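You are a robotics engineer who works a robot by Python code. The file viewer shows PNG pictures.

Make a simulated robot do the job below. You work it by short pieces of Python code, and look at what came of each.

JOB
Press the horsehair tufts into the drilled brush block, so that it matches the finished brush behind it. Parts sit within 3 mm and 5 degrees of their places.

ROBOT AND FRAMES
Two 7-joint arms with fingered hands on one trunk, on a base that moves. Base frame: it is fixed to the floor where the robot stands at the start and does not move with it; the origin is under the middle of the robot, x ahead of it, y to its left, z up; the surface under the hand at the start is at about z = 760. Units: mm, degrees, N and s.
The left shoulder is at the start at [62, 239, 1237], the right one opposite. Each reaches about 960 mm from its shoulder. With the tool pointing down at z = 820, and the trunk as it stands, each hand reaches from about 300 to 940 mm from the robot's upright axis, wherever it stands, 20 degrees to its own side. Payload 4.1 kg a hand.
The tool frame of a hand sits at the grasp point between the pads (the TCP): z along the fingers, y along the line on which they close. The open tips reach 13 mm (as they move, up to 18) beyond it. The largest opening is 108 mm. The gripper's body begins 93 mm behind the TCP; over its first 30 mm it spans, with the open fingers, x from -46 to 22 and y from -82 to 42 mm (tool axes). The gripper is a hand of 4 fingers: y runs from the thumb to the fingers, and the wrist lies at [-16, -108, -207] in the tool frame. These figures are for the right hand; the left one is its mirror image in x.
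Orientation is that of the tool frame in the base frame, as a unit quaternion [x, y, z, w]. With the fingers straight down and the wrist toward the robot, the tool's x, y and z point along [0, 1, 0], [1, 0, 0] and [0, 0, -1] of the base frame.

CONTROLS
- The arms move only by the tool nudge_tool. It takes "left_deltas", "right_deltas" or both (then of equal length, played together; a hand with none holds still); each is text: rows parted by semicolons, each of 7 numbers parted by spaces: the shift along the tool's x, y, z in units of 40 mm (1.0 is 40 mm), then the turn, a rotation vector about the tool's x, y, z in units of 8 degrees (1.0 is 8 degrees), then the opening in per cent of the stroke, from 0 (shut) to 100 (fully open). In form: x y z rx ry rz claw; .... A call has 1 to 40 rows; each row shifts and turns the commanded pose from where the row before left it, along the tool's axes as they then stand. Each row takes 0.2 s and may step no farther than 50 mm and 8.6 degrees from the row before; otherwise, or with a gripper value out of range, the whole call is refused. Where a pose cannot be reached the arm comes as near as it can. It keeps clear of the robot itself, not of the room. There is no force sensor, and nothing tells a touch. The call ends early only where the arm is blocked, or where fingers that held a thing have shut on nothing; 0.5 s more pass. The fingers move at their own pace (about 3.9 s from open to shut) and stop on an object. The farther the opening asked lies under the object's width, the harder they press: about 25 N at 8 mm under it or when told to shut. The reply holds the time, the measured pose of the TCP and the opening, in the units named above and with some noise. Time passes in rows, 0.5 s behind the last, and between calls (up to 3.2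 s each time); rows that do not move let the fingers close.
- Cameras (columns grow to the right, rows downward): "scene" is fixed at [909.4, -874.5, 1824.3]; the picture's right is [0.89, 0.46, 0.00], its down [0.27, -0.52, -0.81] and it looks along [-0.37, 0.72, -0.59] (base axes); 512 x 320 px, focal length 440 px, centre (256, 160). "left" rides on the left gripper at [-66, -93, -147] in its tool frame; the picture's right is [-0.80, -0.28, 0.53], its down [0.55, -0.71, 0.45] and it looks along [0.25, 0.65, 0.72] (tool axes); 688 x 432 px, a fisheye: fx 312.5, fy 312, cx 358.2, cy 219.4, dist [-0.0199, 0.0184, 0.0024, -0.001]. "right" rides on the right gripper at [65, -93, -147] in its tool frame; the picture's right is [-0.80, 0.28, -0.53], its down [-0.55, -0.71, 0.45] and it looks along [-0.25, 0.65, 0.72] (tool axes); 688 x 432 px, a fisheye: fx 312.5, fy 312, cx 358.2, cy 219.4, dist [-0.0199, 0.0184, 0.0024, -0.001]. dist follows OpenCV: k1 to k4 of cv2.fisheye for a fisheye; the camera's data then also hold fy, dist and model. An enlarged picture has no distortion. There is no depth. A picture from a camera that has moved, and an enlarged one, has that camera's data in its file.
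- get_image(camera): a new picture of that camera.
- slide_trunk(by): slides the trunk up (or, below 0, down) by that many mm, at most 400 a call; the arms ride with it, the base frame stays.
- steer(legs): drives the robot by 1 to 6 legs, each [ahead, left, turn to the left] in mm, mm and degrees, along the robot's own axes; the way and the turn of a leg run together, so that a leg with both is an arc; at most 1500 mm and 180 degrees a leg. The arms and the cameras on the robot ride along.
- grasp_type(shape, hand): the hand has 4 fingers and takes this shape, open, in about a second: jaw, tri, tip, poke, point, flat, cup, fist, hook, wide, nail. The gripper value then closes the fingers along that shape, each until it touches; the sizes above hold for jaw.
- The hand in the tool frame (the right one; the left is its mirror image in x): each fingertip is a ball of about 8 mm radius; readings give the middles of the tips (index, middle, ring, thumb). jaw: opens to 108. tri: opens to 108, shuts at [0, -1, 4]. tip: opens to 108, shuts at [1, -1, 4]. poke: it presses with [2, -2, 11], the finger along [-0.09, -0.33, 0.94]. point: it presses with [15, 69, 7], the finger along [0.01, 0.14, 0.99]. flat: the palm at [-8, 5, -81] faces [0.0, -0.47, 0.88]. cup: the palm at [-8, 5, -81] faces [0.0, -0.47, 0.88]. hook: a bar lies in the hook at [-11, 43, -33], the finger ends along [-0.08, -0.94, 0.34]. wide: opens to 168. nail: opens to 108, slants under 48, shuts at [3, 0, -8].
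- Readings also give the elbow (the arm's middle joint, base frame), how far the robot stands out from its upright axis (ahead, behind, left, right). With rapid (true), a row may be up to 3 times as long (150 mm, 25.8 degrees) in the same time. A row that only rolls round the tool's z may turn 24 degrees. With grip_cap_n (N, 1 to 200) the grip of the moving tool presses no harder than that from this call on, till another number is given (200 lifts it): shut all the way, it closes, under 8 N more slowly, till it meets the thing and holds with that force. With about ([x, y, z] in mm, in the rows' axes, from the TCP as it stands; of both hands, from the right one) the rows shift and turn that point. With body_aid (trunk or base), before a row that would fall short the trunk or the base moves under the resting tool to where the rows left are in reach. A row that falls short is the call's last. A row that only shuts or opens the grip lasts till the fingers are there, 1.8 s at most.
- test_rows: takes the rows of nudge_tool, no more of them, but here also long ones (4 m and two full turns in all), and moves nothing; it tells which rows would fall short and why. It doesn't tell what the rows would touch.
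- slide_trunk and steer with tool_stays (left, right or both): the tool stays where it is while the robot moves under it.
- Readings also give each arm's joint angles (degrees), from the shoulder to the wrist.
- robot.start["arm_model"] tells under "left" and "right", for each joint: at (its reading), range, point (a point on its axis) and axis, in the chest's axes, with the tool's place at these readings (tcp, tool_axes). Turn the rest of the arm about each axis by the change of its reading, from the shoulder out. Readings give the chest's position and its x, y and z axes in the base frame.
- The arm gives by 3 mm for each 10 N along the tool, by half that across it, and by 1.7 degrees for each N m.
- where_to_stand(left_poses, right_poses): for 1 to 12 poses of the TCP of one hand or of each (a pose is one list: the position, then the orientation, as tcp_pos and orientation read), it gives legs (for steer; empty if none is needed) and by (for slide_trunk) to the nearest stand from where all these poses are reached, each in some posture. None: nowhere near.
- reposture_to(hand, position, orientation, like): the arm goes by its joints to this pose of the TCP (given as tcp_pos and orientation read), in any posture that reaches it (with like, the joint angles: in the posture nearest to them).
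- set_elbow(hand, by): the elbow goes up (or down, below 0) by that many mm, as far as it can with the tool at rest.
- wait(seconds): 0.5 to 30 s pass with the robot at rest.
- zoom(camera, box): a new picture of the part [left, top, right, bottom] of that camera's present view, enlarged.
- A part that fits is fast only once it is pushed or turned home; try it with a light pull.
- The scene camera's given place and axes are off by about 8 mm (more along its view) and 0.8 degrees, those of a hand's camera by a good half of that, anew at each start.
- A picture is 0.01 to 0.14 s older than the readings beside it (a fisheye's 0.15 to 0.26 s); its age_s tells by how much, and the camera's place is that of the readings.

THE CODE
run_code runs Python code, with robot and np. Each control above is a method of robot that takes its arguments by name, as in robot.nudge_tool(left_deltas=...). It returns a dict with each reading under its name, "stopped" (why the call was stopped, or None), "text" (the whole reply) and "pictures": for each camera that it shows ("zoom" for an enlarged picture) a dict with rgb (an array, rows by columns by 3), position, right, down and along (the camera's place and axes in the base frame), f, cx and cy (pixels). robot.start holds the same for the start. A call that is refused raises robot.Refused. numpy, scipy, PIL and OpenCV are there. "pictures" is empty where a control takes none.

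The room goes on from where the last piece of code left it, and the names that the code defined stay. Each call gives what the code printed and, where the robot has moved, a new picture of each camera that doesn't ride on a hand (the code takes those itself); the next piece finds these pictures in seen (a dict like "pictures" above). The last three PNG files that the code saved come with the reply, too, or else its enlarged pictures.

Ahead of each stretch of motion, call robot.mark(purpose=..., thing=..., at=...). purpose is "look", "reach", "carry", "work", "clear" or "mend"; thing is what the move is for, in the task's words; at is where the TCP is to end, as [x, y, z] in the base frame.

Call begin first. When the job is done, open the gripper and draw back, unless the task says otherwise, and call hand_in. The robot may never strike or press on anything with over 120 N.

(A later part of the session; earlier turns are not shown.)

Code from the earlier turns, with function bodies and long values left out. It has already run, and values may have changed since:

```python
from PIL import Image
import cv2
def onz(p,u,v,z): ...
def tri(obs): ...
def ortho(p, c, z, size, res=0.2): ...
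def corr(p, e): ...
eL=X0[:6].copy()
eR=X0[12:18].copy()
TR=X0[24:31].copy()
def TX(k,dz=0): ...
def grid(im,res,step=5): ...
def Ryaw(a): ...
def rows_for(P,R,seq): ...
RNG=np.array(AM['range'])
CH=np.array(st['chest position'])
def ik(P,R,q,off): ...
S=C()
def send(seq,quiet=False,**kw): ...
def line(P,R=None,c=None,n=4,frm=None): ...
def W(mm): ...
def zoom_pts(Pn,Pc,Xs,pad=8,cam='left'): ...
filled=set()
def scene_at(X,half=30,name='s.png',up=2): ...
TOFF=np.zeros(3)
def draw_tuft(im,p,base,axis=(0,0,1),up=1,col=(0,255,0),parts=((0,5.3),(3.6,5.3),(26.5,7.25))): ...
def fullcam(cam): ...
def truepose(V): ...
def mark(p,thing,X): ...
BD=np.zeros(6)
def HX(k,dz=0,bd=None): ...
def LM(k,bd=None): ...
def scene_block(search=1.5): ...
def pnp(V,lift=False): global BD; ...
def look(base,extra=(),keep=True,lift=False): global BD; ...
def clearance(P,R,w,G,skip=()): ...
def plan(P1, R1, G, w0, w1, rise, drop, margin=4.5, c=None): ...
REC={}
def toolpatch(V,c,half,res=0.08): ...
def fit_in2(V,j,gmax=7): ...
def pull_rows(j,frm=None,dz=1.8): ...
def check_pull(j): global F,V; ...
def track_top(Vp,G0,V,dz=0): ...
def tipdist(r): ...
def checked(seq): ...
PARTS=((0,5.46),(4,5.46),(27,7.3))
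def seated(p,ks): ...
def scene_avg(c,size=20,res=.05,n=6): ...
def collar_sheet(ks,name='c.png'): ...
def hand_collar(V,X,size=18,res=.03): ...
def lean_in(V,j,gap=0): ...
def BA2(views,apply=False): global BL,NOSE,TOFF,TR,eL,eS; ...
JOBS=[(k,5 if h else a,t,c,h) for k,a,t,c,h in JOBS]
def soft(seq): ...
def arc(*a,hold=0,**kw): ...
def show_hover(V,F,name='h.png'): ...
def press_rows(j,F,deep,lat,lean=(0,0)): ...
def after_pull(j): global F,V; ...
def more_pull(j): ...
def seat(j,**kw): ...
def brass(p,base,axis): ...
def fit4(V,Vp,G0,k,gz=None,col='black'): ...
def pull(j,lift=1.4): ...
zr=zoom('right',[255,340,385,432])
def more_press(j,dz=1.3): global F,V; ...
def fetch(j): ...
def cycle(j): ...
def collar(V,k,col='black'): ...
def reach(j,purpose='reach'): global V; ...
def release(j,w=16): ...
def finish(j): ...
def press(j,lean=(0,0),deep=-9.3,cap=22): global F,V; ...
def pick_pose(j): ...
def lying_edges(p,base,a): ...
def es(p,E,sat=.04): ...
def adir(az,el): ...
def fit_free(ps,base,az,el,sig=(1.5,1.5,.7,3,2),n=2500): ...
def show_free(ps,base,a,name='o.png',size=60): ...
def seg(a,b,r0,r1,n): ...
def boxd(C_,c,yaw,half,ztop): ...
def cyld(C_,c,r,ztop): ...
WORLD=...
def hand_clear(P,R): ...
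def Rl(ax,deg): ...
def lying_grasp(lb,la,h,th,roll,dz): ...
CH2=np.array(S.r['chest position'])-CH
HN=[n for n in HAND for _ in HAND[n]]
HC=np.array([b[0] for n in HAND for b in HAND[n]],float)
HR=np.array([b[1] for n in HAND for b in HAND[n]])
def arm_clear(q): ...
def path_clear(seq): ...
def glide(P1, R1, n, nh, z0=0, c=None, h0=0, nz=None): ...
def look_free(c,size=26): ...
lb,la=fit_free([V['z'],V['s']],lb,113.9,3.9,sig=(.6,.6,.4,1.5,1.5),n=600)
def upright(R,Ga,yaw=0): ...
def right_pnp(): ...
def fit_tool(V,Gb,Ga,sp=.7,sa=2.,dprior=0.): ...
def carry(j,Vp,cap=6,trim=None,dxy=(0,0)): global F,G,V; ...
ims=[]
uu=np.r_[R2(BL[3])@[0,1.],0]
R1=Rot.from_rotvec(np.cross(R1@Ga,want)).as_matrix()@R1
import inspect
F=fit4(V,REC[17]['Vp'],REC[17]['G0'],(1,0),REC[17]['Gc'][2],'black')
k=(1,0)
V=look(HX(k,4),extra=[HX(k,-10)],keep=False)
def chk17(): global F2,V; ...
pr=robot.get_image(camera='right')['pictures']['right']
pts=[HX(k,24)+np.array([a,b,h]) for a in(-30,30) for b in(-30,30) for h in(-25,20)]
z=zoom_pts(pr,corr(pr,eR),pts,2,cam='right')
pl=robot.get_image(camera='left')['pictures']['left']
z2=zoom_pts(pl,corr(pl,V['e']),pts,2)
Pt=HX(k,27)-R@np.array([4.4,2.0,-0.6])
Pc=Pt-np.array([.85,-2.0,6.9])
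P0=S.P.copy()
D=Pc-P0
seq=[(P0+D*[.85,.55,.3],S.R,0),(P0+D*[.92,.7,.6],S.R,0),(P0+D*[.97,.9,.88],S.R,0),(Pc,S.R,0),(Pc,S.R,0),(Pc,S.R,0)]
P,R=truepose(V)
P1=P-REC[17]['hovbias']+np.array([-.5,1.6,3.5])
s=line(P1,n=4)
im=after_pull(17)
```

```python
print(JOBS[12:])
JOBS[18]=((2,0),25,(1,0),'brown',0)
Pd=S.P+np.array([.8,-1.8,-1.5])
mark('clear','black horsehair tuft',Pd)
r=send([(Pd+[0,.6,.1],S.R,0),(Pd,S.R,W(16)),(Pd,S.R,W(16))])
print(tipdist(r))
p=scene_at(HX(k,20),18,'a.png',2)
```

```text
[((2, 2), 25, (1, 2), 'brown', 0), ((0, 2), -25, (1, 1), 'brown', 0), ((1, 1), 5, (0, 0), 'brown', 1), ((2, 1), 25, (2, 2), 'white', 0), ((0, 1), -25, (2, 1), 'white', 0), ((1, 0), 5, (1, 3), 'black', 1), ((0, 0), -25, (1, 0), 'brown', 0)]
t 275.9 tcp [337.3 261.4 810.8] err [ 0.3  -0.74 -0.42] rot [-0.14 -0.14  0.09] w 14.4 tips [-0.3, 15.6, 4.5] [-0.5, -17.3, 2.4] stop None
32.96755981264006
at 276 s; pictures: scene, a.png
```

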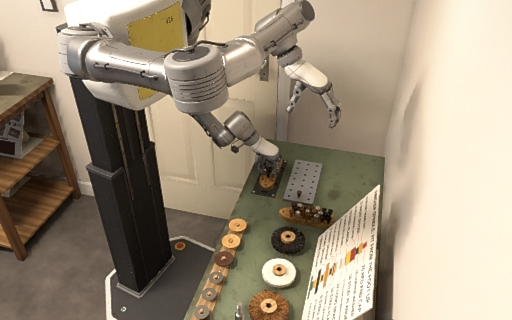

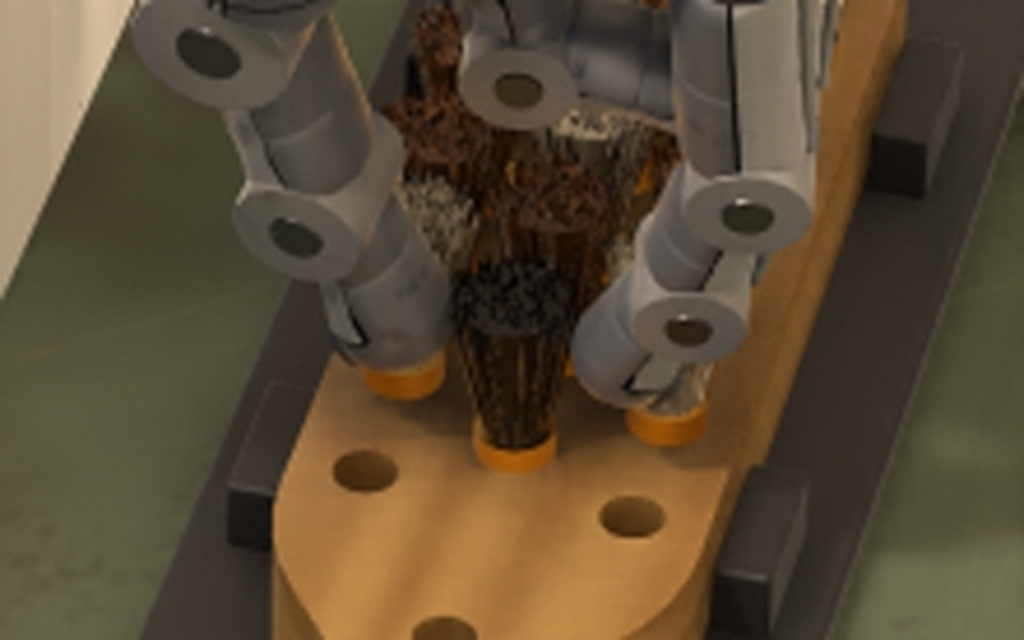

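```python
e=reach(18); print(e)
p=scene_at(HX((1,0),20),22,None)
im=(255*(p['rgb']/255.)**0.75).astype(np.uint8); im=cv2.resize(im,None,fx=2,fy=2,interpolation=cv2.INTER_CUBIC); q=dict(p,f=p['f']*2,cx=p['cx']*2,cy=p['cy']*2,rgb=im)
if 'fy' in q: q['fy']=q['fy']*2
for kk in [(1,0),(0,1),(2,1)]: draw_tuft(im,q,HX(kk),parts=PARTS)
Image.fromarray(im).save('a.png')
```

```text
arc [832.2   3.    2.    7.    7.    4. ] end clearances 0.5 2.9
t 278.9 tcp [478.  233.  800.5] err [0.25 0.03 0.21] rot [-0.31  0.15 -0.23] w 17.2 tips [0.2, 17.1, 5.2] [0.7, -17.5, 2.1] stop None
[-3.7, 12.8, -32.6, 97.5, -26.7, -76.2, 75.6] [70.4, 307.7, 1015.6] [4.7, 1.2, 1394.0]
pnp 7 2 cost 5 [-0.28  0.09  1.32 -0.12  0.1  -0.17] block [-0.07  0.59 -0.    0.   -0.    0.25]
tuft in tool [ 0.18 -0.81 29.52] wanted [ 0.4 -0.4 28.2]
[-0.22 -0.41  1.32]
at 279 s; pictures: scene, o.png, a.png
```

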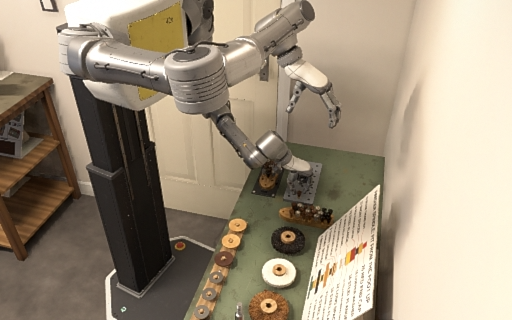

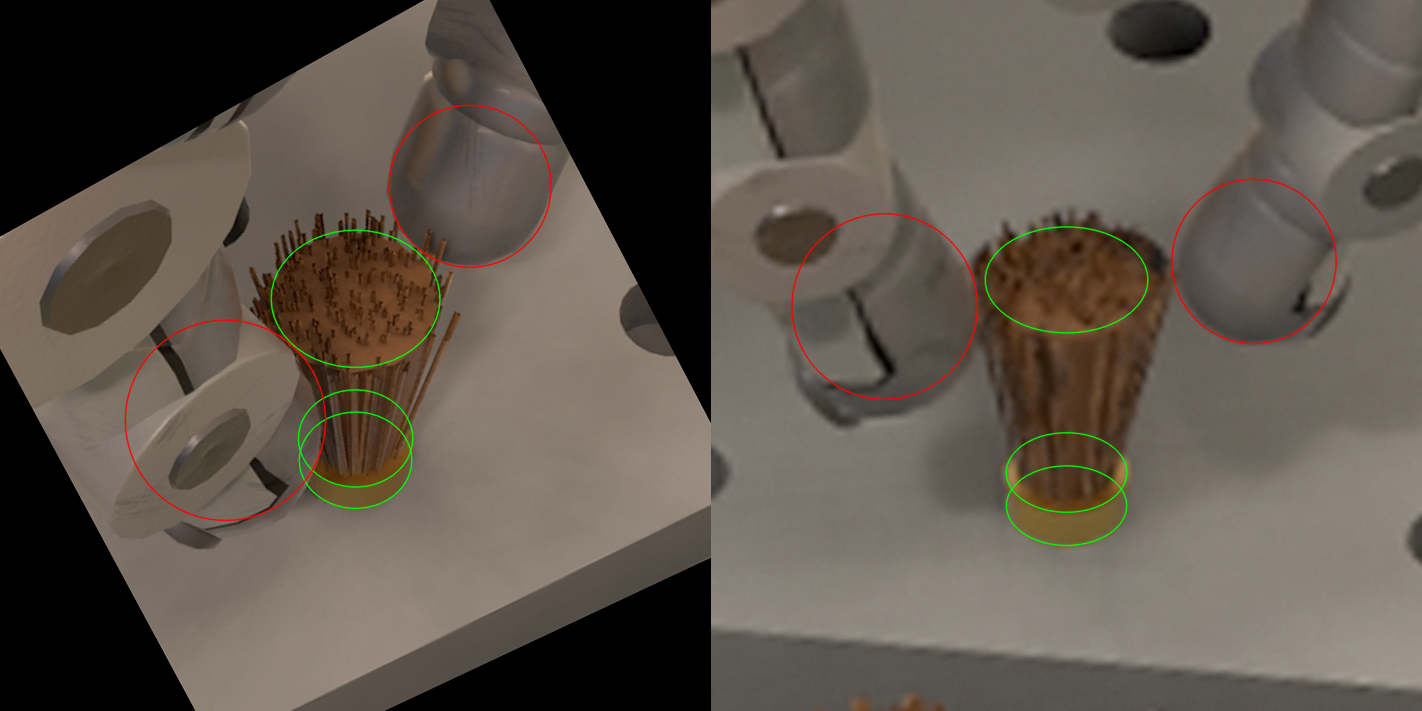

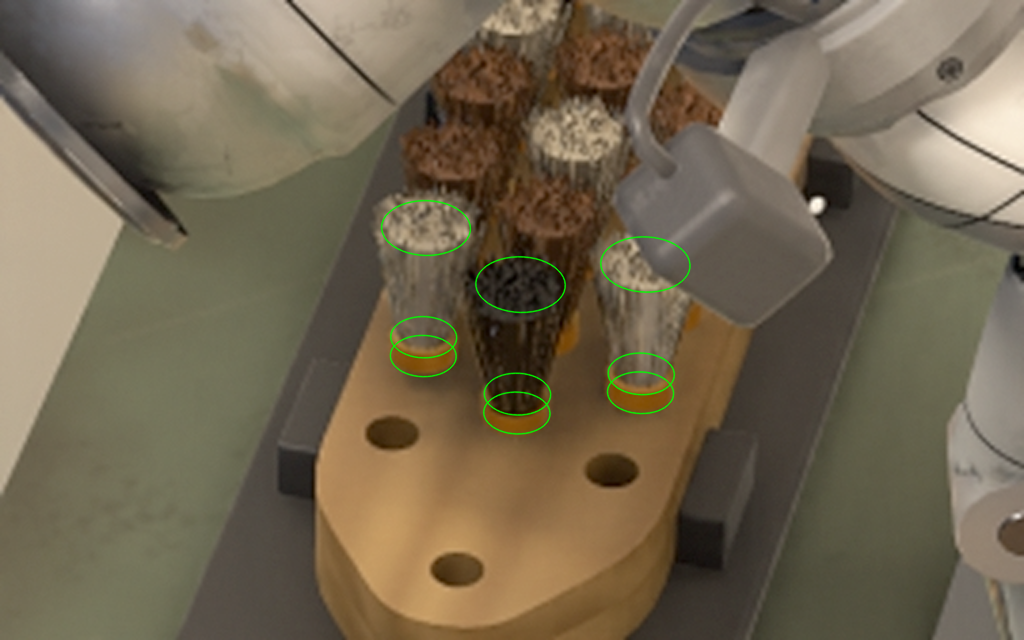

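```python
Vp=V; carry(18,Vp,trim=(0,0,.9));
```

```text
t 280.2 tcp [477.9 232.7 799.2] err [ 0.15 -0.27 -0.19] rot [-0.31  0.15 -0.23] w 8.0 tips [-1.1, 13.2, 4.9] [0.5, -13.8, 3.1] stop None
pnp 7 3 cost 4 [-0.89 -0.13  0.31 -0.18  0.15 -0.17] block [-0.14  0.55  0.    0.    0.    0.35]
gripped at [-0.02 -0.17 27.61] top (array([-0.3 , -0.49,  0.61]), 0.8831924200057983)
arc [844.5   4.    1.    6.    5.    3. ] end clearances 4.8 2.2
t 283.1 tcp [358.1 261.1 822.3] err [ 0.67 -0.08 -1.22] rot [-0.13  0.   -0.06] w 6.2 tips [-1.1, 13.2, 4.9] [-0.6, -14.4, 4.4] stop None
[-20.6, 18.3, -34.5, 114.1, -31.8, -75.8, 75.9] [-49.5, 336.3, 1039.8] [3.5, 0.2, 1395.1]
pnp 18 2 cost 3 [-0.5  -0.3   0.22 -0.06  0.1  -0.  ] block [-0.19  0.55 -0.    0.    0.    0.37]
match 0.78 scores 0.62 0.85 brass 1.00 t 0.1 lag 0.4 top [-0.7  -0.49  0.61] G [-0.62 -1.31 27.66] tilt [1.74 1.27] plug off, gap [-0.01 -0.95 12.07]
at 283 s; pictures: scene, h.png
```

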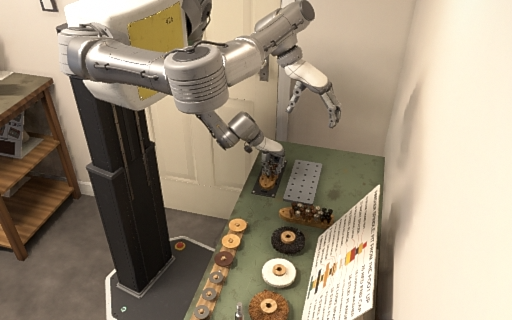

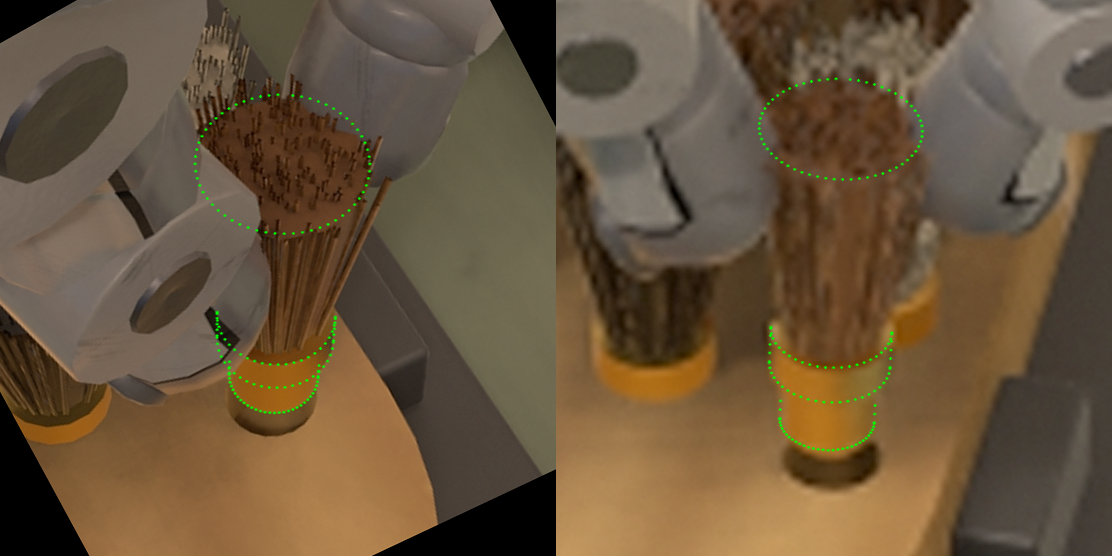

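```python
finish(18)
```

```text
t 284.2 tcp [356.8 260.8 818.1] err [ 0.41 -0.56  1.92] rot [-0.15 -0.4   0.3 ] w 6.2 tips [-1.1, 13.2, 4.9] [-0.6, -14.4, 4.4] stop None
t 285.9 tcp [356.3 260.  808.7] err [ 1.91 -1.26  6.12] rot [-0.15 -0.66  0.45] w 6.9 tips [-1.1, 13.2, 4.9] [-1.6, -12.8, 2.1] stop None
pnp 17 2 cost 20 [ 1.19 -0.93  6.97 -0.1  -0.49  0.47] block [-0.16  0.48 -0.    0.    0.    0.34]
(2, 0) collar gap by top -0.05 (0.45), by bottom 0.10 (0.55), by scene -0.15 (0.75)
deflection [ 1.69 -0.62  7.14] [2.  0.1 0. ] G [-0.14 -0.81 25.62]
top off [0.68 0.1 ] match 0.73 by outline [ 0.56 -0.32] 0.29 lean deg [1.34 0.2 ] top in tool [-0.72  0.84 -1.43]
t 287.4 tcp [356.2 261.1 811.8] err [-0.32 -0.41 -1.54] rot [-0.31 -0.2   0.29] w 7.1 tips [-1.1, 13.2, 4.9] [-0.4, -14.2, 3.2] stop None
pnp 17 2 cost 9 [-0.21 -0.88 -0.51 -0.28 -0.08  0.43] block [-0.01  0.57  0.37 -0.63 -0.16  0.34]
(2, 0) collar gap by top -0.15 (0.68), by bottom 0.25 (0.57), by scene -0.15 (0.76)
block lifted at the hole by 1.09 G [ 0.03 -1.27 27.83] bias change [ 0.29 -0.58 -0.34]
top off [0.35 0.  ] match 0.79 by outline [ 0.2  -0.29] 0.29 lean deg [0.7 0. ] top in tool [-0.09 -0.01  0.71]
t 289.0 tcp [357.1 260.6 810.5] err [ 0.85 -0.61 -1.05] rot [-0.31 -0.2   0.29] w 18.2 tips [-1.8, 17.8, 2.9] [0.1, -17.3, 3.6] stop None
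at 289 s; pictures: scene, p.png
```

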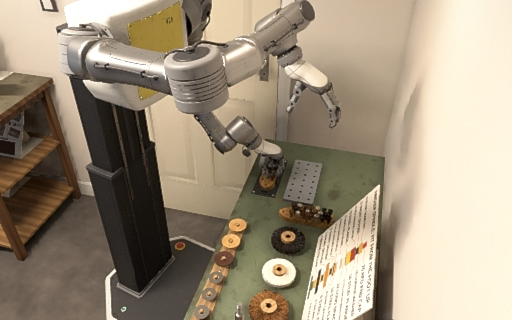

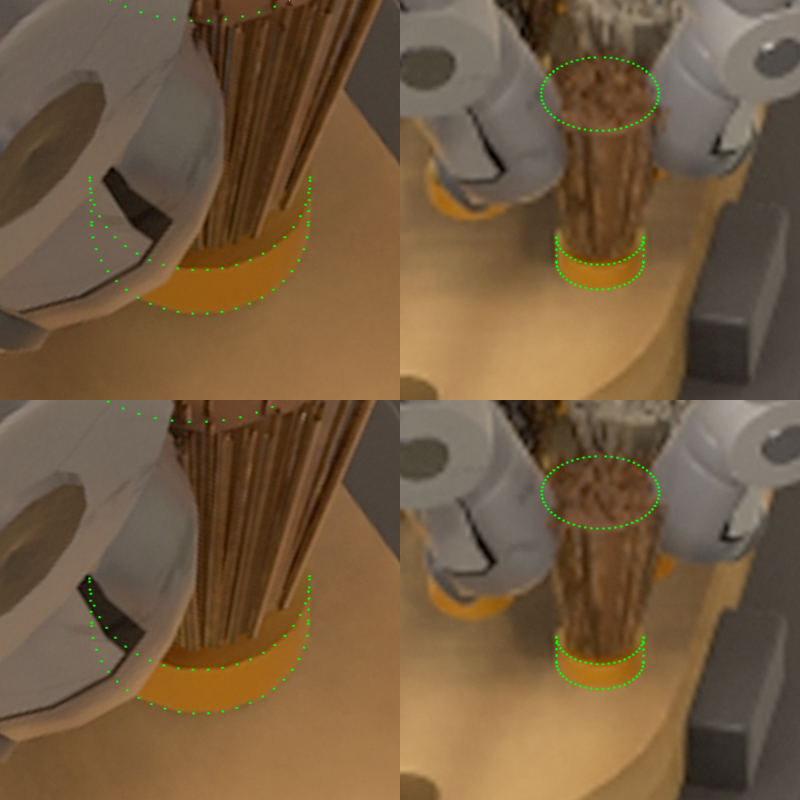

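```python
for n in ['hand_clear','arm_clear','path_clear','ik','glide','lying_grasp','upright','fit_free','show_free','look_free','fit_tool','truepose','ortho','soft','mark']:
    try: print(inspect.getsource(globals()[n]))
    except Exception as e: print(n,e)
print(WORLD)
XS=np.array([570,-184,765.])
ps=scene_at(XS,50,'a.png',2)
pr=robot.get_image(camera='right')['pictures']['right']
pts=[XS+np.array([a,b,h]) for a in(-60,60) for b in(-60,60) for h in(-5,20)]
zr=corr(zoom_pts(pr,corr(pr,eR),pts,2,cam='right'),eR); Image.fromarray(zr['rgb']).save('b.png')
```

```text
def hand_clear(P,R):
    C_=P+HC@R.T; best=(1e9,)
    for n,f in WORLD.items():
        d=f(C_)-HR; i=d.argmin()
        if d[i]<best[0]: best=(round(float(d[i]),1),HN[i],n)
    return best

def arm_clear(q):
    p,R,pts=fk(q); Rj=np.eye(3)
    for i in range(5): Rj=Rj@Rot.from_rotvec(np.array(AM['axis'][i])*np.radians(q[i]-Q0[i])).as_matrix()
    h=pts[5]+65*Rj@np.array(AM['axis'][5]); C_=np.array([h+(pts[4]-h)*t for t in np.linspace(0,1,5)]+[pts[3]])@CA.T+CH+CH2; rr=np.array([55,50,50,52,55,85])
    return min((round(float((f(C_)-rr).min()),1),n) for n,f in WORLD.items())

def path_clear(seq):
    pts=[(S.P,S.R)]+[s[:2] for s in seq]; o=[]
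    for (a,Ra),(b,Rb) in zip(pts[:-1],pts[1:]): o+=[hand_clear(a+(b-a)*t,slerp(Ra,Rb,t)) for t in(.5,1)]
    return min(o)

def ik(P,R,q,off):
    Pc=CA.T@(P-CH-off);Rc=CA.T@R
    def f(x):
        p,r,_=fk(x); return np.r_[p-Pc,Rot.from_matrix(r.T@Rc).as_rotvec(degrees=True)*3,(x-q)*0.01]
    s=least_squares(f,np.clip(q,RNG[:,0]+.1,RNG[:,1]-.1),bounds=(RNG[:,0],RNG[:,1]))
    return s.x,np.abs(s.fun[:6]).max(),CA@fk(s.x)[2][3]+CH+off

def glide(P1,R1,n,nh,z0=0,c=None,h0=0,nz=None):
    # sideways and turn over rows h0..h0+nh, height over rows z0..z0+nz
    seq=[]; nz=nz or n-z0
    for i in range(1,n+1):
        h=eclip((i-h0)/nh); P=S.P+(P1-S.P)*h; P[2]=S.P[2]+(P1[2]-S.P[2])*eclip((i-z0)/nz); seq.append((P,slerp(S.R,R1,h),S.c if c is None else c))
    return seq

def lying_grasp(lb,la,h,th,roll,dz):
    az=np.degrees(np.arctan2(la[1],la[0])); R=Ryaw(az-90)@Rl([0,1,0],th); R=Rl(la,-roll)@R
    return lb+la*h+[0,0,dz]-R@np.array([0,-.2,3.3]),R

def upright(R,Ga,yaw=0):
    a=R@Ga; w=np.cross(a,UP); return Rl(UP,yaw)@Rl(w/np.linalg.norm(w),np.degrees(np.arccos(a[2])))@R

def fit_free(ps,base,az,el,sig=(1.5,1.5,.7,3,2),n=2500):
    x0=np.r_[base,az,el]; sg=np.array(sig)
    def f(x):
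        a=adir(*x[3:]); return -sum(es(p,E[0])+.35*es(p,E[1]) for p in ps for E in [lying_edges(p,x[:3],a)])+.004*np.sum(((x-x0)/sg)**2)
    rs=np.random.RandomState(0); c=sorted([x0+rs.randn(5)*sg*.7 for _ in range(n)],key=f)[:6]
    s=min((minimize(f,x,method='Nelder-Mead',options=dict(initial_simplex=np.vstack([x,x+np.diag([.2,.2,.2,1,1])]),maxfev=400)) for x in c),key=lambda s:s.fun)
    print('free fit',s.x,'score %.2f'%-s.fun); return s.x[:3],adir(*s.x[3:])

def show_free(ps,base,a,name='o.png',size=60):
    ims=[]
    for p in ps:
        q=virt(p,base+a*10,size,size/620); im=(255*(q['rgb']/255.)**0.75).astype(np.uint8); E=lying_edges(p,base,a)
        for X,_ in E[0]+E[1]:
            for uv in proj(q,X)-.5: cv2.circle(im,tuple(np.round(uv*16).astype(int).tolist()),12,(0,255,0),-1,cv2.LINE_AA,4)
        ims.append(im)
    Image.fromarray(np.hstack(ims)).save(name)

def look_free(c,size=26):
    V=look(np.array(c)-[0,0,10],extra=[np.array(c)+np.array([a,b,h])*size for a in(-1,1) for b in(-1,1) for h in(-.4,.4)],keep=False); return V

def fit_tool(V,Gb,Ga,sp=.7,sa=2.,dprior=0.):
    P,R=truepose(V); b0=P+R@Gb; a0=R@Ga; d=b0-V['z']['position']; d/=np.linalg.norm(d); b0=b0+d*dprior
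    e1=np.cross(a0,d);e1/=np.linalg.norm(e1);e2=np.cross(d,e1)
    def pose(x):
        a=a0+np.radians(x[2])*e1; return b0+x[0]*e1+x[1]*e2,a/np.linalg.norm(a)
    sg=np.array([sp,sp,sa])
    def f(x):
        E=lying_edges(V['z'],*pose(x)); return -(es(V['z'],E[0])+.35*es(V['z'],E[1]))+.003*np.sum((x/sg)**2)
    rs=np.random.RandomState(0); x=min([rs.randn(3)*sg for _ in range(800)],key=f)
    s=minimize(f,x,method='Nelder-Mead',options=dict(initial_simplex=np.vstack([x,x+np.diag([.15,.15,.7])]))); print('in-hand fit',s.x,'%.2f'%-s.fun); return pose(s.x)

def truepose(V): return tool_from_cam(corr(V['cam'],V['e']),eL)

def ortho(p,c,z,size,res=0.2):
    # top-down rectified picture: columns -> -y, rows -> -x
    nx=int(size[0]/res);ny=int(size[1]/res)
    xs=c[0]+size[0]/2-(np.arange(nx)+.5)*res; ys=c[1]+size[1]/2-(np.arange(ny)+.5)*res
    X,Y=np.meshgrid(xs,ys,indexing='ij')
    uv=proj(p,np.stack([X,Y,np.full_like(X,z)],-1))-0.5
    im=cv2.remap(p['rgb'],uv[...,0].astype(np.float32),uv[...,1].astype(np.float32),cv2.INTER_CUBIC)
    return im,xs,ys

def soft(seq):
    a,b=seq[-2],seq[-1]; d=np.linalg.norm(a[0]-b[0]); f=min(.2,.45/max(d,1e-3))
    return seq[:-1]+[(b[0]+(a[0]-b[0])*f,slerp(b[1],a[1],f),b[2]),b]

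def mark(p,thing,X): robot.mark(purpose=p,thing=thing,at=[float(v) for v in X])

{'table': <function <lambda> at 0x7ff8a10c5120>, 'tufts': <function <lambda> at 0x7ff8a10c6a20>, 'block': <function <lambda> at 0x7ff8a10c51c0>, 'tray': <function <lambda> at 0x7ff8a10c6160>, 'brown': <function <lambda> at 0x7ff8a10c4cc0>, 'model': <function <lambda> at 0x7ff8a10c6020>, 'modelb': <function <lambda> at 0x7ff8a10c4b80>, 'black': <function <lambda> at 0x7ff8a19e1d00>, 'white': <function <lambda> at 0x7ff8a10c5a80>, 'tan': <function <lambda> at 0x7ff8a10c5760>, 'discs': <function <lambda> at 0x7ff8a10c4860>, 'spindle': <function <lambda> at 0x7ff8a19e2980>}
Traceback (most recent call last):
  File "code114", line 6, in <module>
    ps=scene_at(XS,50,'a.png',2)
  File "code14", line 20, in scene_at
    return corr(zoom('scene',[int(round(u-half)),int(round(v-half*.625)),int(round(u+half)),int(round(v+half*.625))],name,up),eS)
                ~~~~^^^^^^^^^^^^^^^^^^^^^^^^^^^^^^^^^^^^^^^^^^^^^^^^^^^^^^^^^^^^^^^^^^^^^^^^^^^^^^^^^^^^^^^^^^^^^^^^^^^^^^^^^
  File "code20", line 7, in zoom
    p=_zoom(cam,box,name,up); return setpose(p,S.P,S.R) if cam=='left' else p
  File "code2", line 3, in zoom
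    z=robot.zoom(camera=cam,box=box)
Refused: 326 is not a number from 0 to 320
at 289 s; pictures: none, as the robot has not moved
```

```python
ps=scene_at(XS,36,'a.png',2)
pr=robot.get_image(camera='right')['pictures']['right']
pts=[XS+np.array([a,b,h]) for a in(-60,60) for b in(-60,60) for h in(-5,20)]
zr=corr(zoom_pts(pr,corr(pr,eR),pts,2,cam='right'),eR); Image.fromarray(zr['rgb']).save('b.png')
for n,c_,r_ in zip(HN,HC,HR): print(n,c_,r_)
```

```text
thumb [  0. -27. -19.] 11.5
thumb [  1.  -31.5 -35. ] 10.0
thumb [  1. -36. -52.] 13.0
thumb [  2. -38. -68.] 13.0
thumb [  4. -36. -92.] 14.0
index [ -1.  24. -11.] 10.5
index [ -1.5  27.  -23. ] 11.0
index [ -2.  30. -35.] 11.5
index [ -2.  30. -35.] 11.0
index [ -5.33  29.33 -51.67] 11.666666666666666
index [ -8.67  28.67 -68.33] 12.333333333333334
index [-12.  28. -85.] 13.0
middle [ 10.   -4.5 -56. ] 8.0
middle [ 10.   8. -40.] 11.5
middle [ 12.  34. -44.] 12.0
ring [ 27.  -8. -66.] 8.0
ring [ 28.   3. -48.] 11.5
ring [ 33.  29. -50.] 12.0
palm [  -4.   18. -100.] 20.0
palm [  -4.  -10. -115.] 20.0
palm [  -4.  -35. -130.] 20.0
palm [  14.   18. -100.] 20.0
palm [  14.  -10. -115.] 20.0
palm [  14.  -35. -130.] 20.0
palm [  31.   18. -100.] 20.0
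palm [  31.  -10. -115.] 20.0
palm [  31.  -35. -130.] 20.0
palm [  10.  -55. -128.] 20.0
flange [  49.  -66. -152.] 14.0
flange [  44.64  -79.05 -142.06] 14.0
flange [  32.71  -88.65 -134.75] 14.0
flange [  16.36  -92.27 -132.  ] 14.0
flange [  -0.09  -88.94 -134.54] 14.0
flange [ -12.28  -79.54 -141.69] 14.0
flange [ -16.99  -66.57 -151.57] 14.0
flange [ -12.99  -53.44 -161.56] 14.0
flange [  -1.32  -43.64 -169.02] 14.0
flange [  14.93  -39.75 -171.99] 14.0
flange [  31.46  -42.79 -169.67] 14.0
flange [  43.9   -51.98 -162.68] 14.0
flange [  48.97  -64.87 -152.86] 14.0
wrist [  16. -108. -207.] 58.0
camera [ -68. -102. -155.] 24.0
camera [ -40.  -80. -150.] 10.0
at 289 s; pictures: a.png, b.png
```

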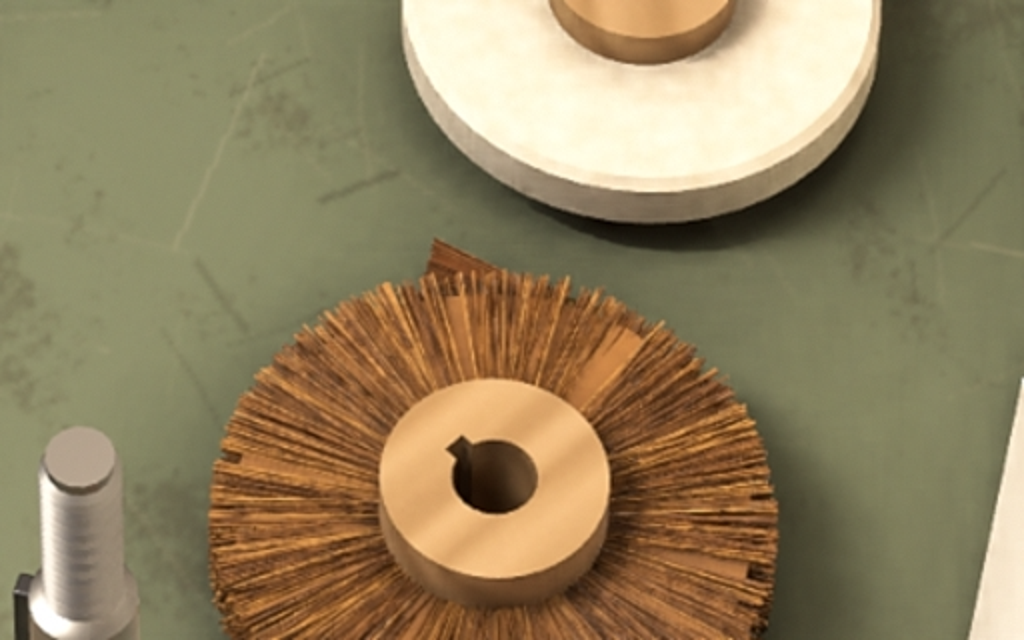

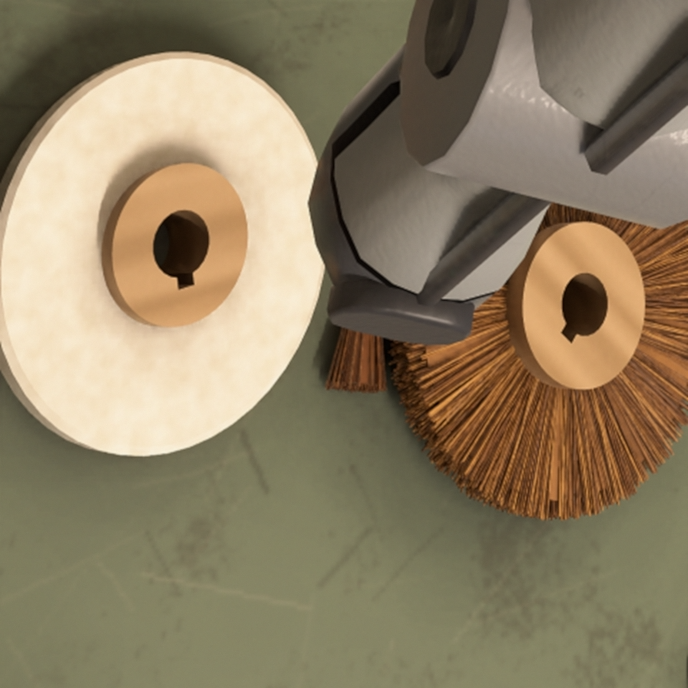

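```python
print('lying black',lb,la,TR)
print(RNG, CH2, TOFF)
q=np.array(S.r['left_joint angles']); print(q,S.r['chest position'],CH)
def Rup(az,th,roll=0):
    # az: direction bristle->plug ; thumb side (-x) toward the bristles ; fingers lean toward the plug by th
    R=Ryaw(az-90); d=np.array([np.cos(np.radians(az)),np.sin(np.radians(az)),0])
    return R,d
R,d=Rup(15,0); print(R)
for th in (0,20,30,38):
    for sg in (1,-1):
        R2=R@Rl([0,1,0],sg*th); print(th*sg,R2[:,2],R2[:,0])
```

```text
lying black [422.7  277.23 777.33] [-0.41  0.91  0.09] [453.25 331.85 772.09  13.28  33.98  36.02  26.99]
[[ -66.  170.]
 [ -23.  147.]
 [-147.  147.]
 [   2.  144.]
 [-164.  164.]
 [-115.  115.]
 [-172.  172.]] [  1.6  -2.  160.5] [ 0.29 -0.19 -0.04]
[-21.3  18.  -35.2 111.1 -35.4 -72.7  79.4] [3.5, 1.2, 1394.5] [   2.7    2.9 1234.2]
[[ 0.97  0.26  0.  ]
 [ 0.26 -0.97  0.  ]
 [ 0.    0.   -1.  ]]
0 [ 0.  0. -1.] [0.97 0.26 0.  ]
0 [ 0.  0. -1.] [0.97 0.26 0.  ]
20 [ 0.33  0.09 -0.94] [0.91 0.24 0.34]
-20 [-0.33 -0.09 -0.94] [ 0.91  0.24 -0.34]
30 [ 0.48  0.13 -0.87] [0.84 0.22 0.5 ]
-30 [-0.48 -0.13 -0.87] [ 0.84  0.22 -0.5 ]
38 [ 0.59  0.16 -0.79] [0.76 0.2  0.62]
-38 [-0.59 -0.16 -0.79] [ 0.76  0.2  -0.62]
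at 289 s; pictures: none, as the robot has not moved
```

```python
WORLD.pop('brown',None)
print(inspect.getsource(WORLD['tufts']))
SB0=np.array([642,74,758.]); sn=np.cross(np.array([758,123,1025.])-SB0,-uu); sn/=np.linalg.norm(sn); sn*=-np.sign(sn[0]); print(sn)
WORLD['sign']=lambda C_:(C_-SB0)@sn
q=np.array(S.r['left_joint angles'])
for nm,P_,R_ in [('look',(556,-135,842),Ryaw(-32)),('drag',(555,-183,787),Ryaw(-35)@Rl([0,1,0],12)),('pinch',(522,-196,772),Ryaw(-75)@Rl([0,1,0],35)),('tray',TX((1,0),24),Ryaw(-12)@Rl([0,1,0],-50)),('tray00',TX((0,0),24),Ryaw(-12)@Rl([0,1,0],-50))]:
    P_=np.array(P_,float); q,e,el=ik(P_,R_,q,CH2); print(nm,q.round(0),round(e,2),el.round(0),hand_clear(P_,R_),arm_clear(q))
P1=np.array([556,-135,842.]); R1=Ryaw(-32)
seq=glide(P1,R1,18,16,0,c=S.c,h0=2,nz=4)
seq=[(p,r_,S.c if i<5 else W(12)) for i,(p,r_,c_) in enumerate(seq)]; seq+= [seq[-1]]*2
print([s[0].round(0).tolist() for s in seq]); 
S_P,S_R=S.P,S.R; S.P,S.R=seq[2][:2]; print(path_clear(seq[3:])); S.P,S.R=S_P,S_R
print(robot.test_rows(left_deltas=rows_for(S.P,S.R,seq))['text'])
print({k:v for k,v in S.r.items() if k.startswith('right')})
```

```text
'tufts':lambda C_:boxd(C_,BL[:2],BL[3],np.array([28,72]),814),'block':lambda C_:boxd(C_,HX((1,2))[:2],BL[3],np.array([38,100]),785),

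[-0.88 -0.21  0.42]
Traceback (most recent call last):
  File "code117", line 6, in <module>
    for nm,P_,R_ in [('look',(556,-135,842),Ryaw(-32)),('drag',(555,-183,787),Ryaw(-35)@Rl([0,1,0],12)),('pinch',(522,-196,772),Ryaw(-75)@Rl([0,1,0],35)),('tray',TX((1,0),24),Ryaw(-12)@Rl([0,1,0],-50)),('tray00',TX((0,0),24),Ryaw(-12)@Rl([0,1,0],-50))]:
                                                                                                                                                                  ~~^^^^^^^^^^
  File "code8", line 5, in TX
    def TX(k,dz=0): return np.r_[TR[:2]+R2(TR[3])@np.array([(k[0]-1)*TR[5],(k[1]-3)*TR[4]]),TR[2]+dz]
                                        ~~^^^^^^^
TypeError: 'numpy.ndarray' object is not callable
at 289 s; pictures: none, as the robot has not moved
```

```python
def R2(a):
    a=np.radians(a); return np.array([[np.cos(a),-np.sin(a)],[np.sin(a),np.cos(a)]])
print(TX((1,0)),HX((1,0)))
import dis,types
def gl(co):
    s_={i.argval for i in dis.get_instructions(co) if i.opname=='LOAD_GLOBAL'}
    for c_ in co.co_consts:
        if isinstance(c_,types.CodeType): s_|=gl(c_)
    return s_
used={}
for n_,f_ in list(globals().items()):
    if isinstance(f_,types.FunctionType) and f_.__globals__ is globals():
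        for g_ in gl(f_.__code__):
            if g_ in globals(): used.setdefault(g_,[]).append(n_)
print({g_:v for g_,v in used.items() if not callable(globals()[g_]) and not isinstance(globals()[g_],types.ModuleType) and len(g_)<=3 and g_ not in('S','UP')})
print([g_ for g_ in used if callable(globals()[g_]) and len(g_)<=4])
q=np.array(S.r['left_joint angles'])
for nm,P_,R_ in [('look',(556,-135,842),Ryaw(-32)),('drag',(555,-183,787),Ryaw(-35)@Rl([0,1,0],12)),('pinch',(522,-196,772),Ryaw(-75)@Rl([0,1,0],35)),('tray',TX((1,0),24),Ryaw(-12)@Rl([0,1,0],-50)),('tray00',TX((0,0),24),Ryaw(-12)@Rl([0,1,0],-50))]:
    P_=np.array(P_,float); q,e_,el_=ik(P_,R_,q,CH2); print(nm,q.round(0),round(e_,2),el_.round(0),hand_clear(P_,R_),arm_clear(q))
P1=np.array([556,-135,842.]); R1=Ryaw(-32)
seq=glide(P1,R1,18,16,0,c=S.c,h0=2,nz=4)
seq=[(p,r_,S.c if i<5 else W(12)) for i,(p,r_,c_) in enumerate(seq)]; seq+= [seq[-1]]*2
print([s[0].round(0).tolist() for s in seq]); 
S_P,S_R=S.P,S.R; S.P,S.R=seq[2][:2]; print(path_clear(seq[3:])); S.P,S.R=S_P,S_R
print(robot.test_rows(left_deltas=rows_for(S.P,S.R,seq))['text'])
print({k:v for k,v in S.r.items() if k.startswith('right')})
```

```text
[476.67 232.64 772.09] [335.67 266.1  785.  ]
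{'HK': ['assign', 'res', 'observe', 'scene_obs', 'coarse_e', 'scene_block'], 'Zb': ['res'], 'tR': ['res'], 'Rm': ['res'], 'LB': ['res'], 'Zt': ['res'], 'Lm': ['res'], 'Zm': ['res'], 'LT': ['res'], 'tS': ['res'], 'tL': ['res'], 'oS': ['res'], 'oL': ['res'], 'BL': ['HX', 'NX', 'blk', 'clearance', 'pick_pose', 'check_pull', 'BA2', 'after_pull'], 'TR': ['TX', 'BA2'], 'RD': ['Ryaw'], 'AM': ['fk', 'arm_clear'], 'Q0': ['fk', 'arm_clear'], 'RNG': ['ik'], 'CA': ['ik', 'arm_clear'], 'CH': ['ik', 'arm_clear'], 'LOG': ['send'], 'eL': ['observe', 'tipviews', 'BA', 'pnp', 'truepose', 'coarse_e', 'BA2'], 'NS': ['observe'], 'RAD': ['observe', 'scene_obs', 'coarse_e'], 'S0': ['scene_at', 'BA', 'pnp', 'scene_avg', 'BA2'], 'eS': ['scene_at', 'pnp', 'scene_avg', 'BA2'], 'SO': ['BA', 'BA2'], 'SP': ['BA'], 'SR': ['BA'], 'X0': ['BA'], 'PIN': ['tcp_for'], 'BD': ['pnp', 'look', 'blk'], 'DIM': ['model_edges', 'fit_held', 'f', 'ctop_score', 'brass'], 'LOW': ['f'], 'V': ['f', 'carry', 'press_rows', 'check_pull', 'reach', 'press', 'pull', 'fetch', 'after_pull', 'more_press', 'chk17'], 'TK': ['clearance'], 'REC': ['pick_pose', 'carry', 'press_rows', 'fit_in2', 'pull_rows', 'check_pull', 'release', 'press', 'pull', 'lean_in', 'after_pull', 'cycle', 'more_press', 'finish', 'chk17'], 'HOV': ['carry'], 'G': ['carry'], 'F': ['carry', 'check_pull', 'press', 'pull', 'after_pull', 'cycle', 'more_press', 'finish'], 'HN': ['hand_clear'], 'HR': ['hand_clear'], 'HC': ['hand_clear'], 'CH2': ['arm_clear'], 'eR': ['right_pnp'], 'k': ['chk17']}
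['ray', 'zoom', 'proj', 'R2', 'Rot', 'corr', 'blk', 'fk', 'ease', 'TX', 'HX', 'LM', 'grid', 'res', 'pnp', 'virt', 'soft', '_arc', 'prep', 'arc', 'Ryaw', 'fit4', 'mark', 'plan', 'look', 'send', 'line', 'W', 'pull', 'adir', 'es', 'Rl', 'gl']
look [ 26.  -1. -56.  76.   0. -58.  35.] 0.0 [ 250.  191. 1056.] (52.1, 'index', 'white') (169.5, 'tufts')
drag [ 31. -11. -64.  51. -12. -50.  44.] 0.0 [ 258.  120. 1077.] (-1.9, 'index', 'tan') (109.6, 'discs')
pinch [ 32.  -3. -84.  56. -21. -36.  28.] 0.0 [ 270.  171. 1069.] (6.8, 'index', 'tan') (55.9, 'discs')
tray [ -2.  25.  -7.  87.  82. -54. -14.] 0.01 [  88.  396. 1046.] (18.9, 'ring', 'tray') (116.1, 'tufts')
tray00 [ -7.  25.  -7.  92.  81. -54. -13.] 0.0 [  52.  395. 1045.] (18.9, 'ring', 'tray') (105.9, 'tufts')
[[356.0, 261.0, 816.0], [356.0, 261.0, 827.0], [358.0, 257.0, 838.0], [364.0, 246.0, 842.0], [373.0, 228.0, 842.0], [385.0, 203.0, 842.0], [401.0, 173.0, 842.0], [418.0, 139.0, 842.0], [437.0, 102.0, 842.0], [456.0, 63.0, 842.0], [476.0, 24.0, 842.0], [494.0, -13.0, 842.0], [512.0, -47.0, 842.0], [527.0, -77.0, 842.0], [539.0, -102.0, 842.0], [548.0, -120.0, 842.0], [554.0, -131.0, 842.0], [556.0, -135.0, 842.0], [556.0, -135.0, 842.0], [556.0, -135.0, 842.0]]
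(30.3, 'index', 'tufts')
every row is in reach
left fingertips at the last pose, as now bent (base frame): [[571.0, -144.0, 838.0], [559.0, -126.0, 901.0], [566.0, -109.0, 909.0], [543.0, -126.0, 839.0]]
{'right_tcp_pos': [567.9, 40.3, 1246.8], 'right_orientation': [0.707, 0.707, -0.002, 0.0], 'right_width': 107.8, 'right_shape': 'jaw', 'right_fingertips': [[9.1, 60.4, 3.9], [-9.6, 62.5, 2.8], [-28.1, 61.9, -0.8], [-7.2, -60.7, 2.5]], 'right_joint angles': [93.3, 35.0, -69.7, 103.6, -117.9, 90.9, -93.3], 'right_elbow': [464.9, -308.5, 1473.1]}
at 289 s; pictures: scene
```

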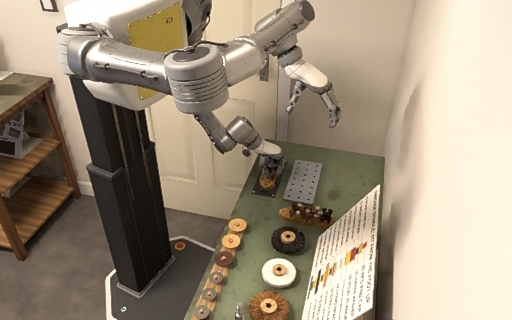

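```python
BD=BD*np.array([1,1,0,0,0,1])
mark('mend','brown horsehair tuft',P1)
r=send(seq); print(r['left_joint angles'],r['left_elbow'],r['chest position'])
XS=np.array([570,-184,765.])
def three(X,half=40,hs=30):
    pts=[X+np.array([a,b,h]) for a in(-half,half) for b in(-half,half) for h in(-5,15)]
    pl=fullcam('left'); zl=corr(zoom_pts(pl,corr(pl,eL),pts,2),eL)
    pr=fullcam('right'); zr=corr(zoom_pts(pr,corr(pr,eR),pts,2,cam='right'),eR)
    return pl,zl,zr,scene_at(X,hs,None)
pl,zl,zr,zs=three(XS)
Image.fromarray(pl['rgb']).resize((1376,864)).save('a.png'); Image.fromarray(np.hstack([zl['rgb'],zr['rgb']])).save('b.png')
```

```text
t 293.9 tcp [ 558.1 -133.9  841.5] err [ 2.1  1.1 -0.5] rot [ 0.37 -0.19  0.15] w 11.5 tips [-1.3, 12.7, 4.2] [0.0, -15.6, 3.0] stop None
[30.4, 3.1, -63.6, 77.3, 2.9, -58.1, 44.0] [279.4, 216.3, 1069.7] [6.0, -1.8, 1395.6]
at 294 s; pictures: scene, a.png, b.png
```

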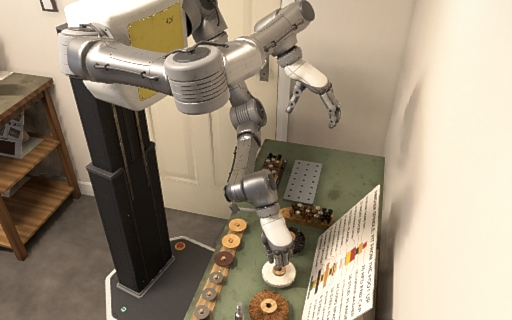

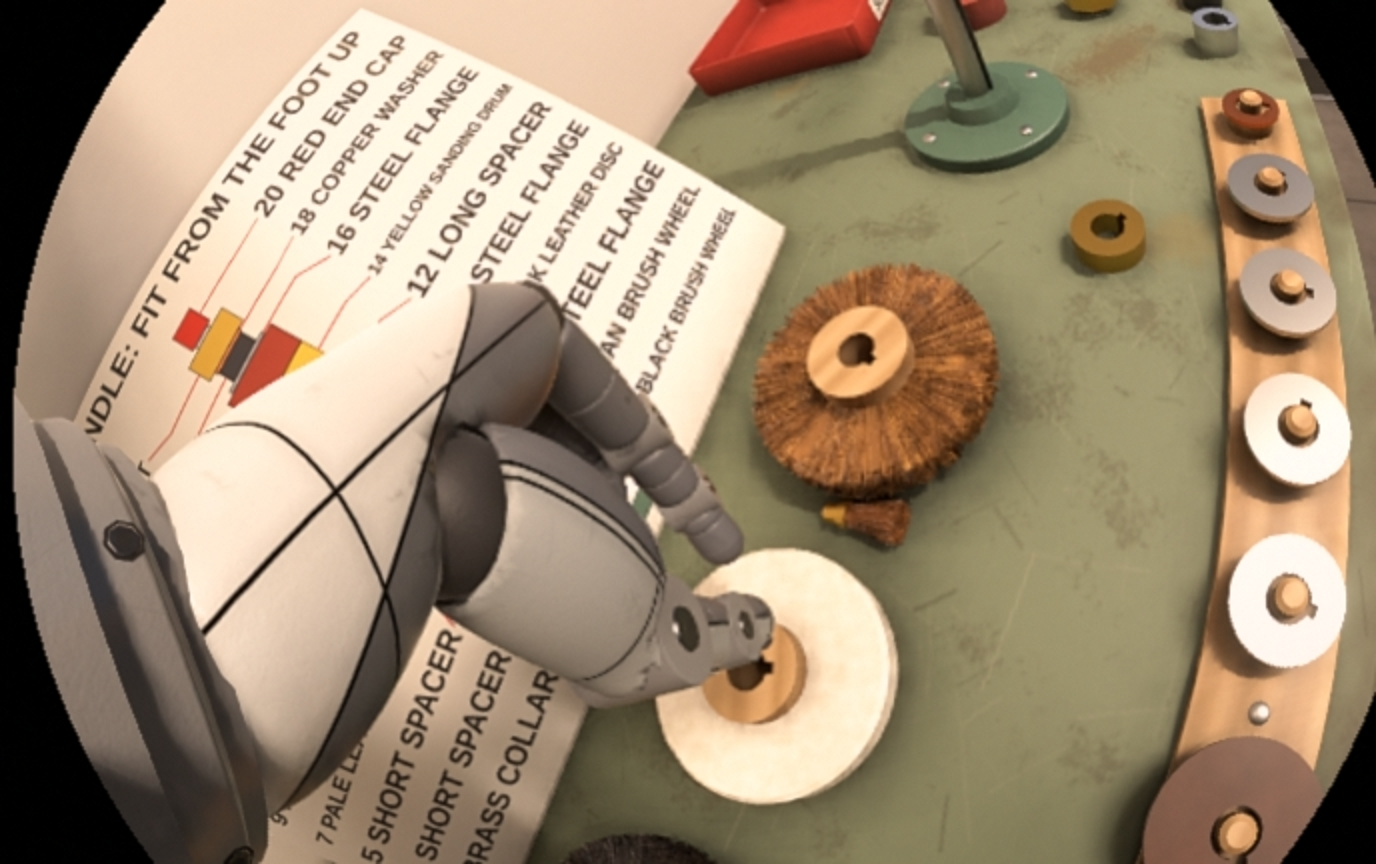

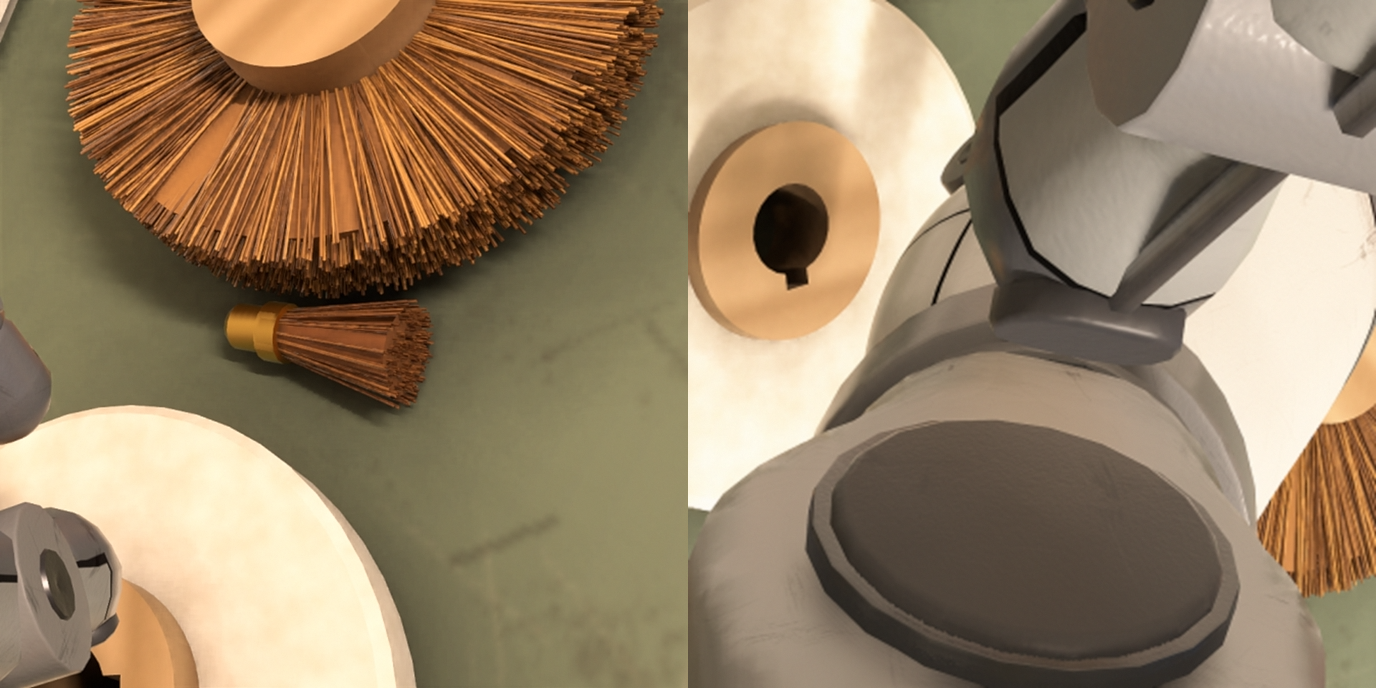

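```python
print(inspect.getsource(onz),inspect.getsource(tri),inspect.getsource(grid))
print('plug end',onz(zl,(227,324),763),'collar',onz(zl,(262,330),763.3),'top',onz(zl,(410,355),766))
zs=scene_at(np.array([545,-180,765.]),34,None)
pl,zl2,_,_=three(np.array([545,-180,765.]),62)
c0=np.array([545,-180.]); ims=[]
for zz in (758,):
    for p in (zl2,zs):
        im,xs,ys=ortho(p,c0,zz,(150,130),.2); ims.append(im)
Image.fromarray(np.hstack(ims)).save('a.png')
def hp(im): g=im.astype(np.float32).mean(2); return cv2.GaussianBlur(g,(0,0),1.5)-cv2.GaussianBlur(g,(0,0),12)
for zz in (754,756,758,760,762):
    A=hp(ortho(zl2,(510,-170),zz,(50,50),.2)[0]); B=hp(ortho(zs,(510,-170),zz,(66,66),.2)[0])
    m=cv2.matchTemplate(B,A,cv2.TM_CCOEFF_NORMED); i=np.unravel_index(m.argmax(),m.shape); print(zz,'scene-left dx,dy',-(np.array(i)-40)*.2,m.max().round(2))
```

```text
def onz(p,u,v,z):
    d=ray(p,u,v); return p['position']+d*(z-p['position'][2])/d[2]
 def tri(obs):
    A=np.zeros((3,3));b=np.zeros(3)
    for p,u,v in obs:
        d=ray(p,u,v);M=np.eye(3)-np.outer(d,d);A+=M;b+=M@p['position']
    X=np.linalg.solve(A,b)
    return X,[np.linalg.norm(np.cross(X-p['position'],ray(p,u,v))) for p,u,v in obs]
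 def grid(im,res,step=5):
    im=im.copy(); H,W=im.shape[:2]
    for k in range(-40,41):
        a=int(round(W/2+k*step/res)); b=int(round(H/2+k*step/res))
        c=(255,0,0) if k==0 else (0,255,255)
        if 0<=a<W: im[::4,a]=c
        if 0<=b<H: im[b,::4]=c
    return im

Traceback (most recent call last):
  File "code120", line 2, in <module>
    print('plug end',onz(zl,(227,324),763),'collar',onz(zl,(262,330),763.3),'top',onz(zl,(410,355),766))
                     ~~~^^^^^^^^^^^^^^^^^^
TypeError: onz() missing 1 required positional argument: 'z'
at 294 s; pictures: none, as the robot has not moved
```

```python
print('plug end',onz(zl,227,324,763),'collar',onz(zl,262,330,763.3),'top',onz(zl,410,355,766))
zs=scene_at(np.array([545,-180,765.]),34,None)
pl,zl2,_,_=three(np.array([545,-180,765.]),62)
c0=np.array([545,-180.]); ims=[]
for zz in (758,):
    for p in (zl2,zs):
        im,xs,ys=ortho(p,c0,zz,(150,130),.2); ims.append(im)
Image.fromarray(np.hstack(ims)).save('a.png')
def hp(im): g=im.astype(np.float32).mean(2); return cv2.GaussianBlur(g,(0,0),1.5)-cv2.GaussianBlur(g,(0,0),12)
for zz in (754,756,758,760,762):
    A_=hp(ortho(zl2,(505,-175),zz,(44,44),.2)[0]); B_=hp(ortho(zs,(505,-175),zz,(60,60),.2)[0])
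    m=cv2.matchTemplate(B_,A_,cv2.TM_CCOEFF_NORMED); i=np.unravel_index(m.argmax(),m.shape); print(zz,'scene-left dx,dy',-(np.array(i)-40)*.2,m.max().round(2))
```

```text
plug end [ 586.49 -175.04  763.  ] collar [ 579.22 -176.96  763.3 ] top [ 550.63 -184.09  766.  ]
754 scene-left dx,dy [-2.2  4.2] 0.9
756 scene-left dx,dy [-1.   2.6] 0.92
758 scene-left dx,dy [0.2 1.2] 0.93
760 scene-left dx,dy [ 1.4 -0.4] 0.94
762 scene-left dx,dy [ 2.6 -2. ] 0.93
at 294 s; pictures: a.png
```

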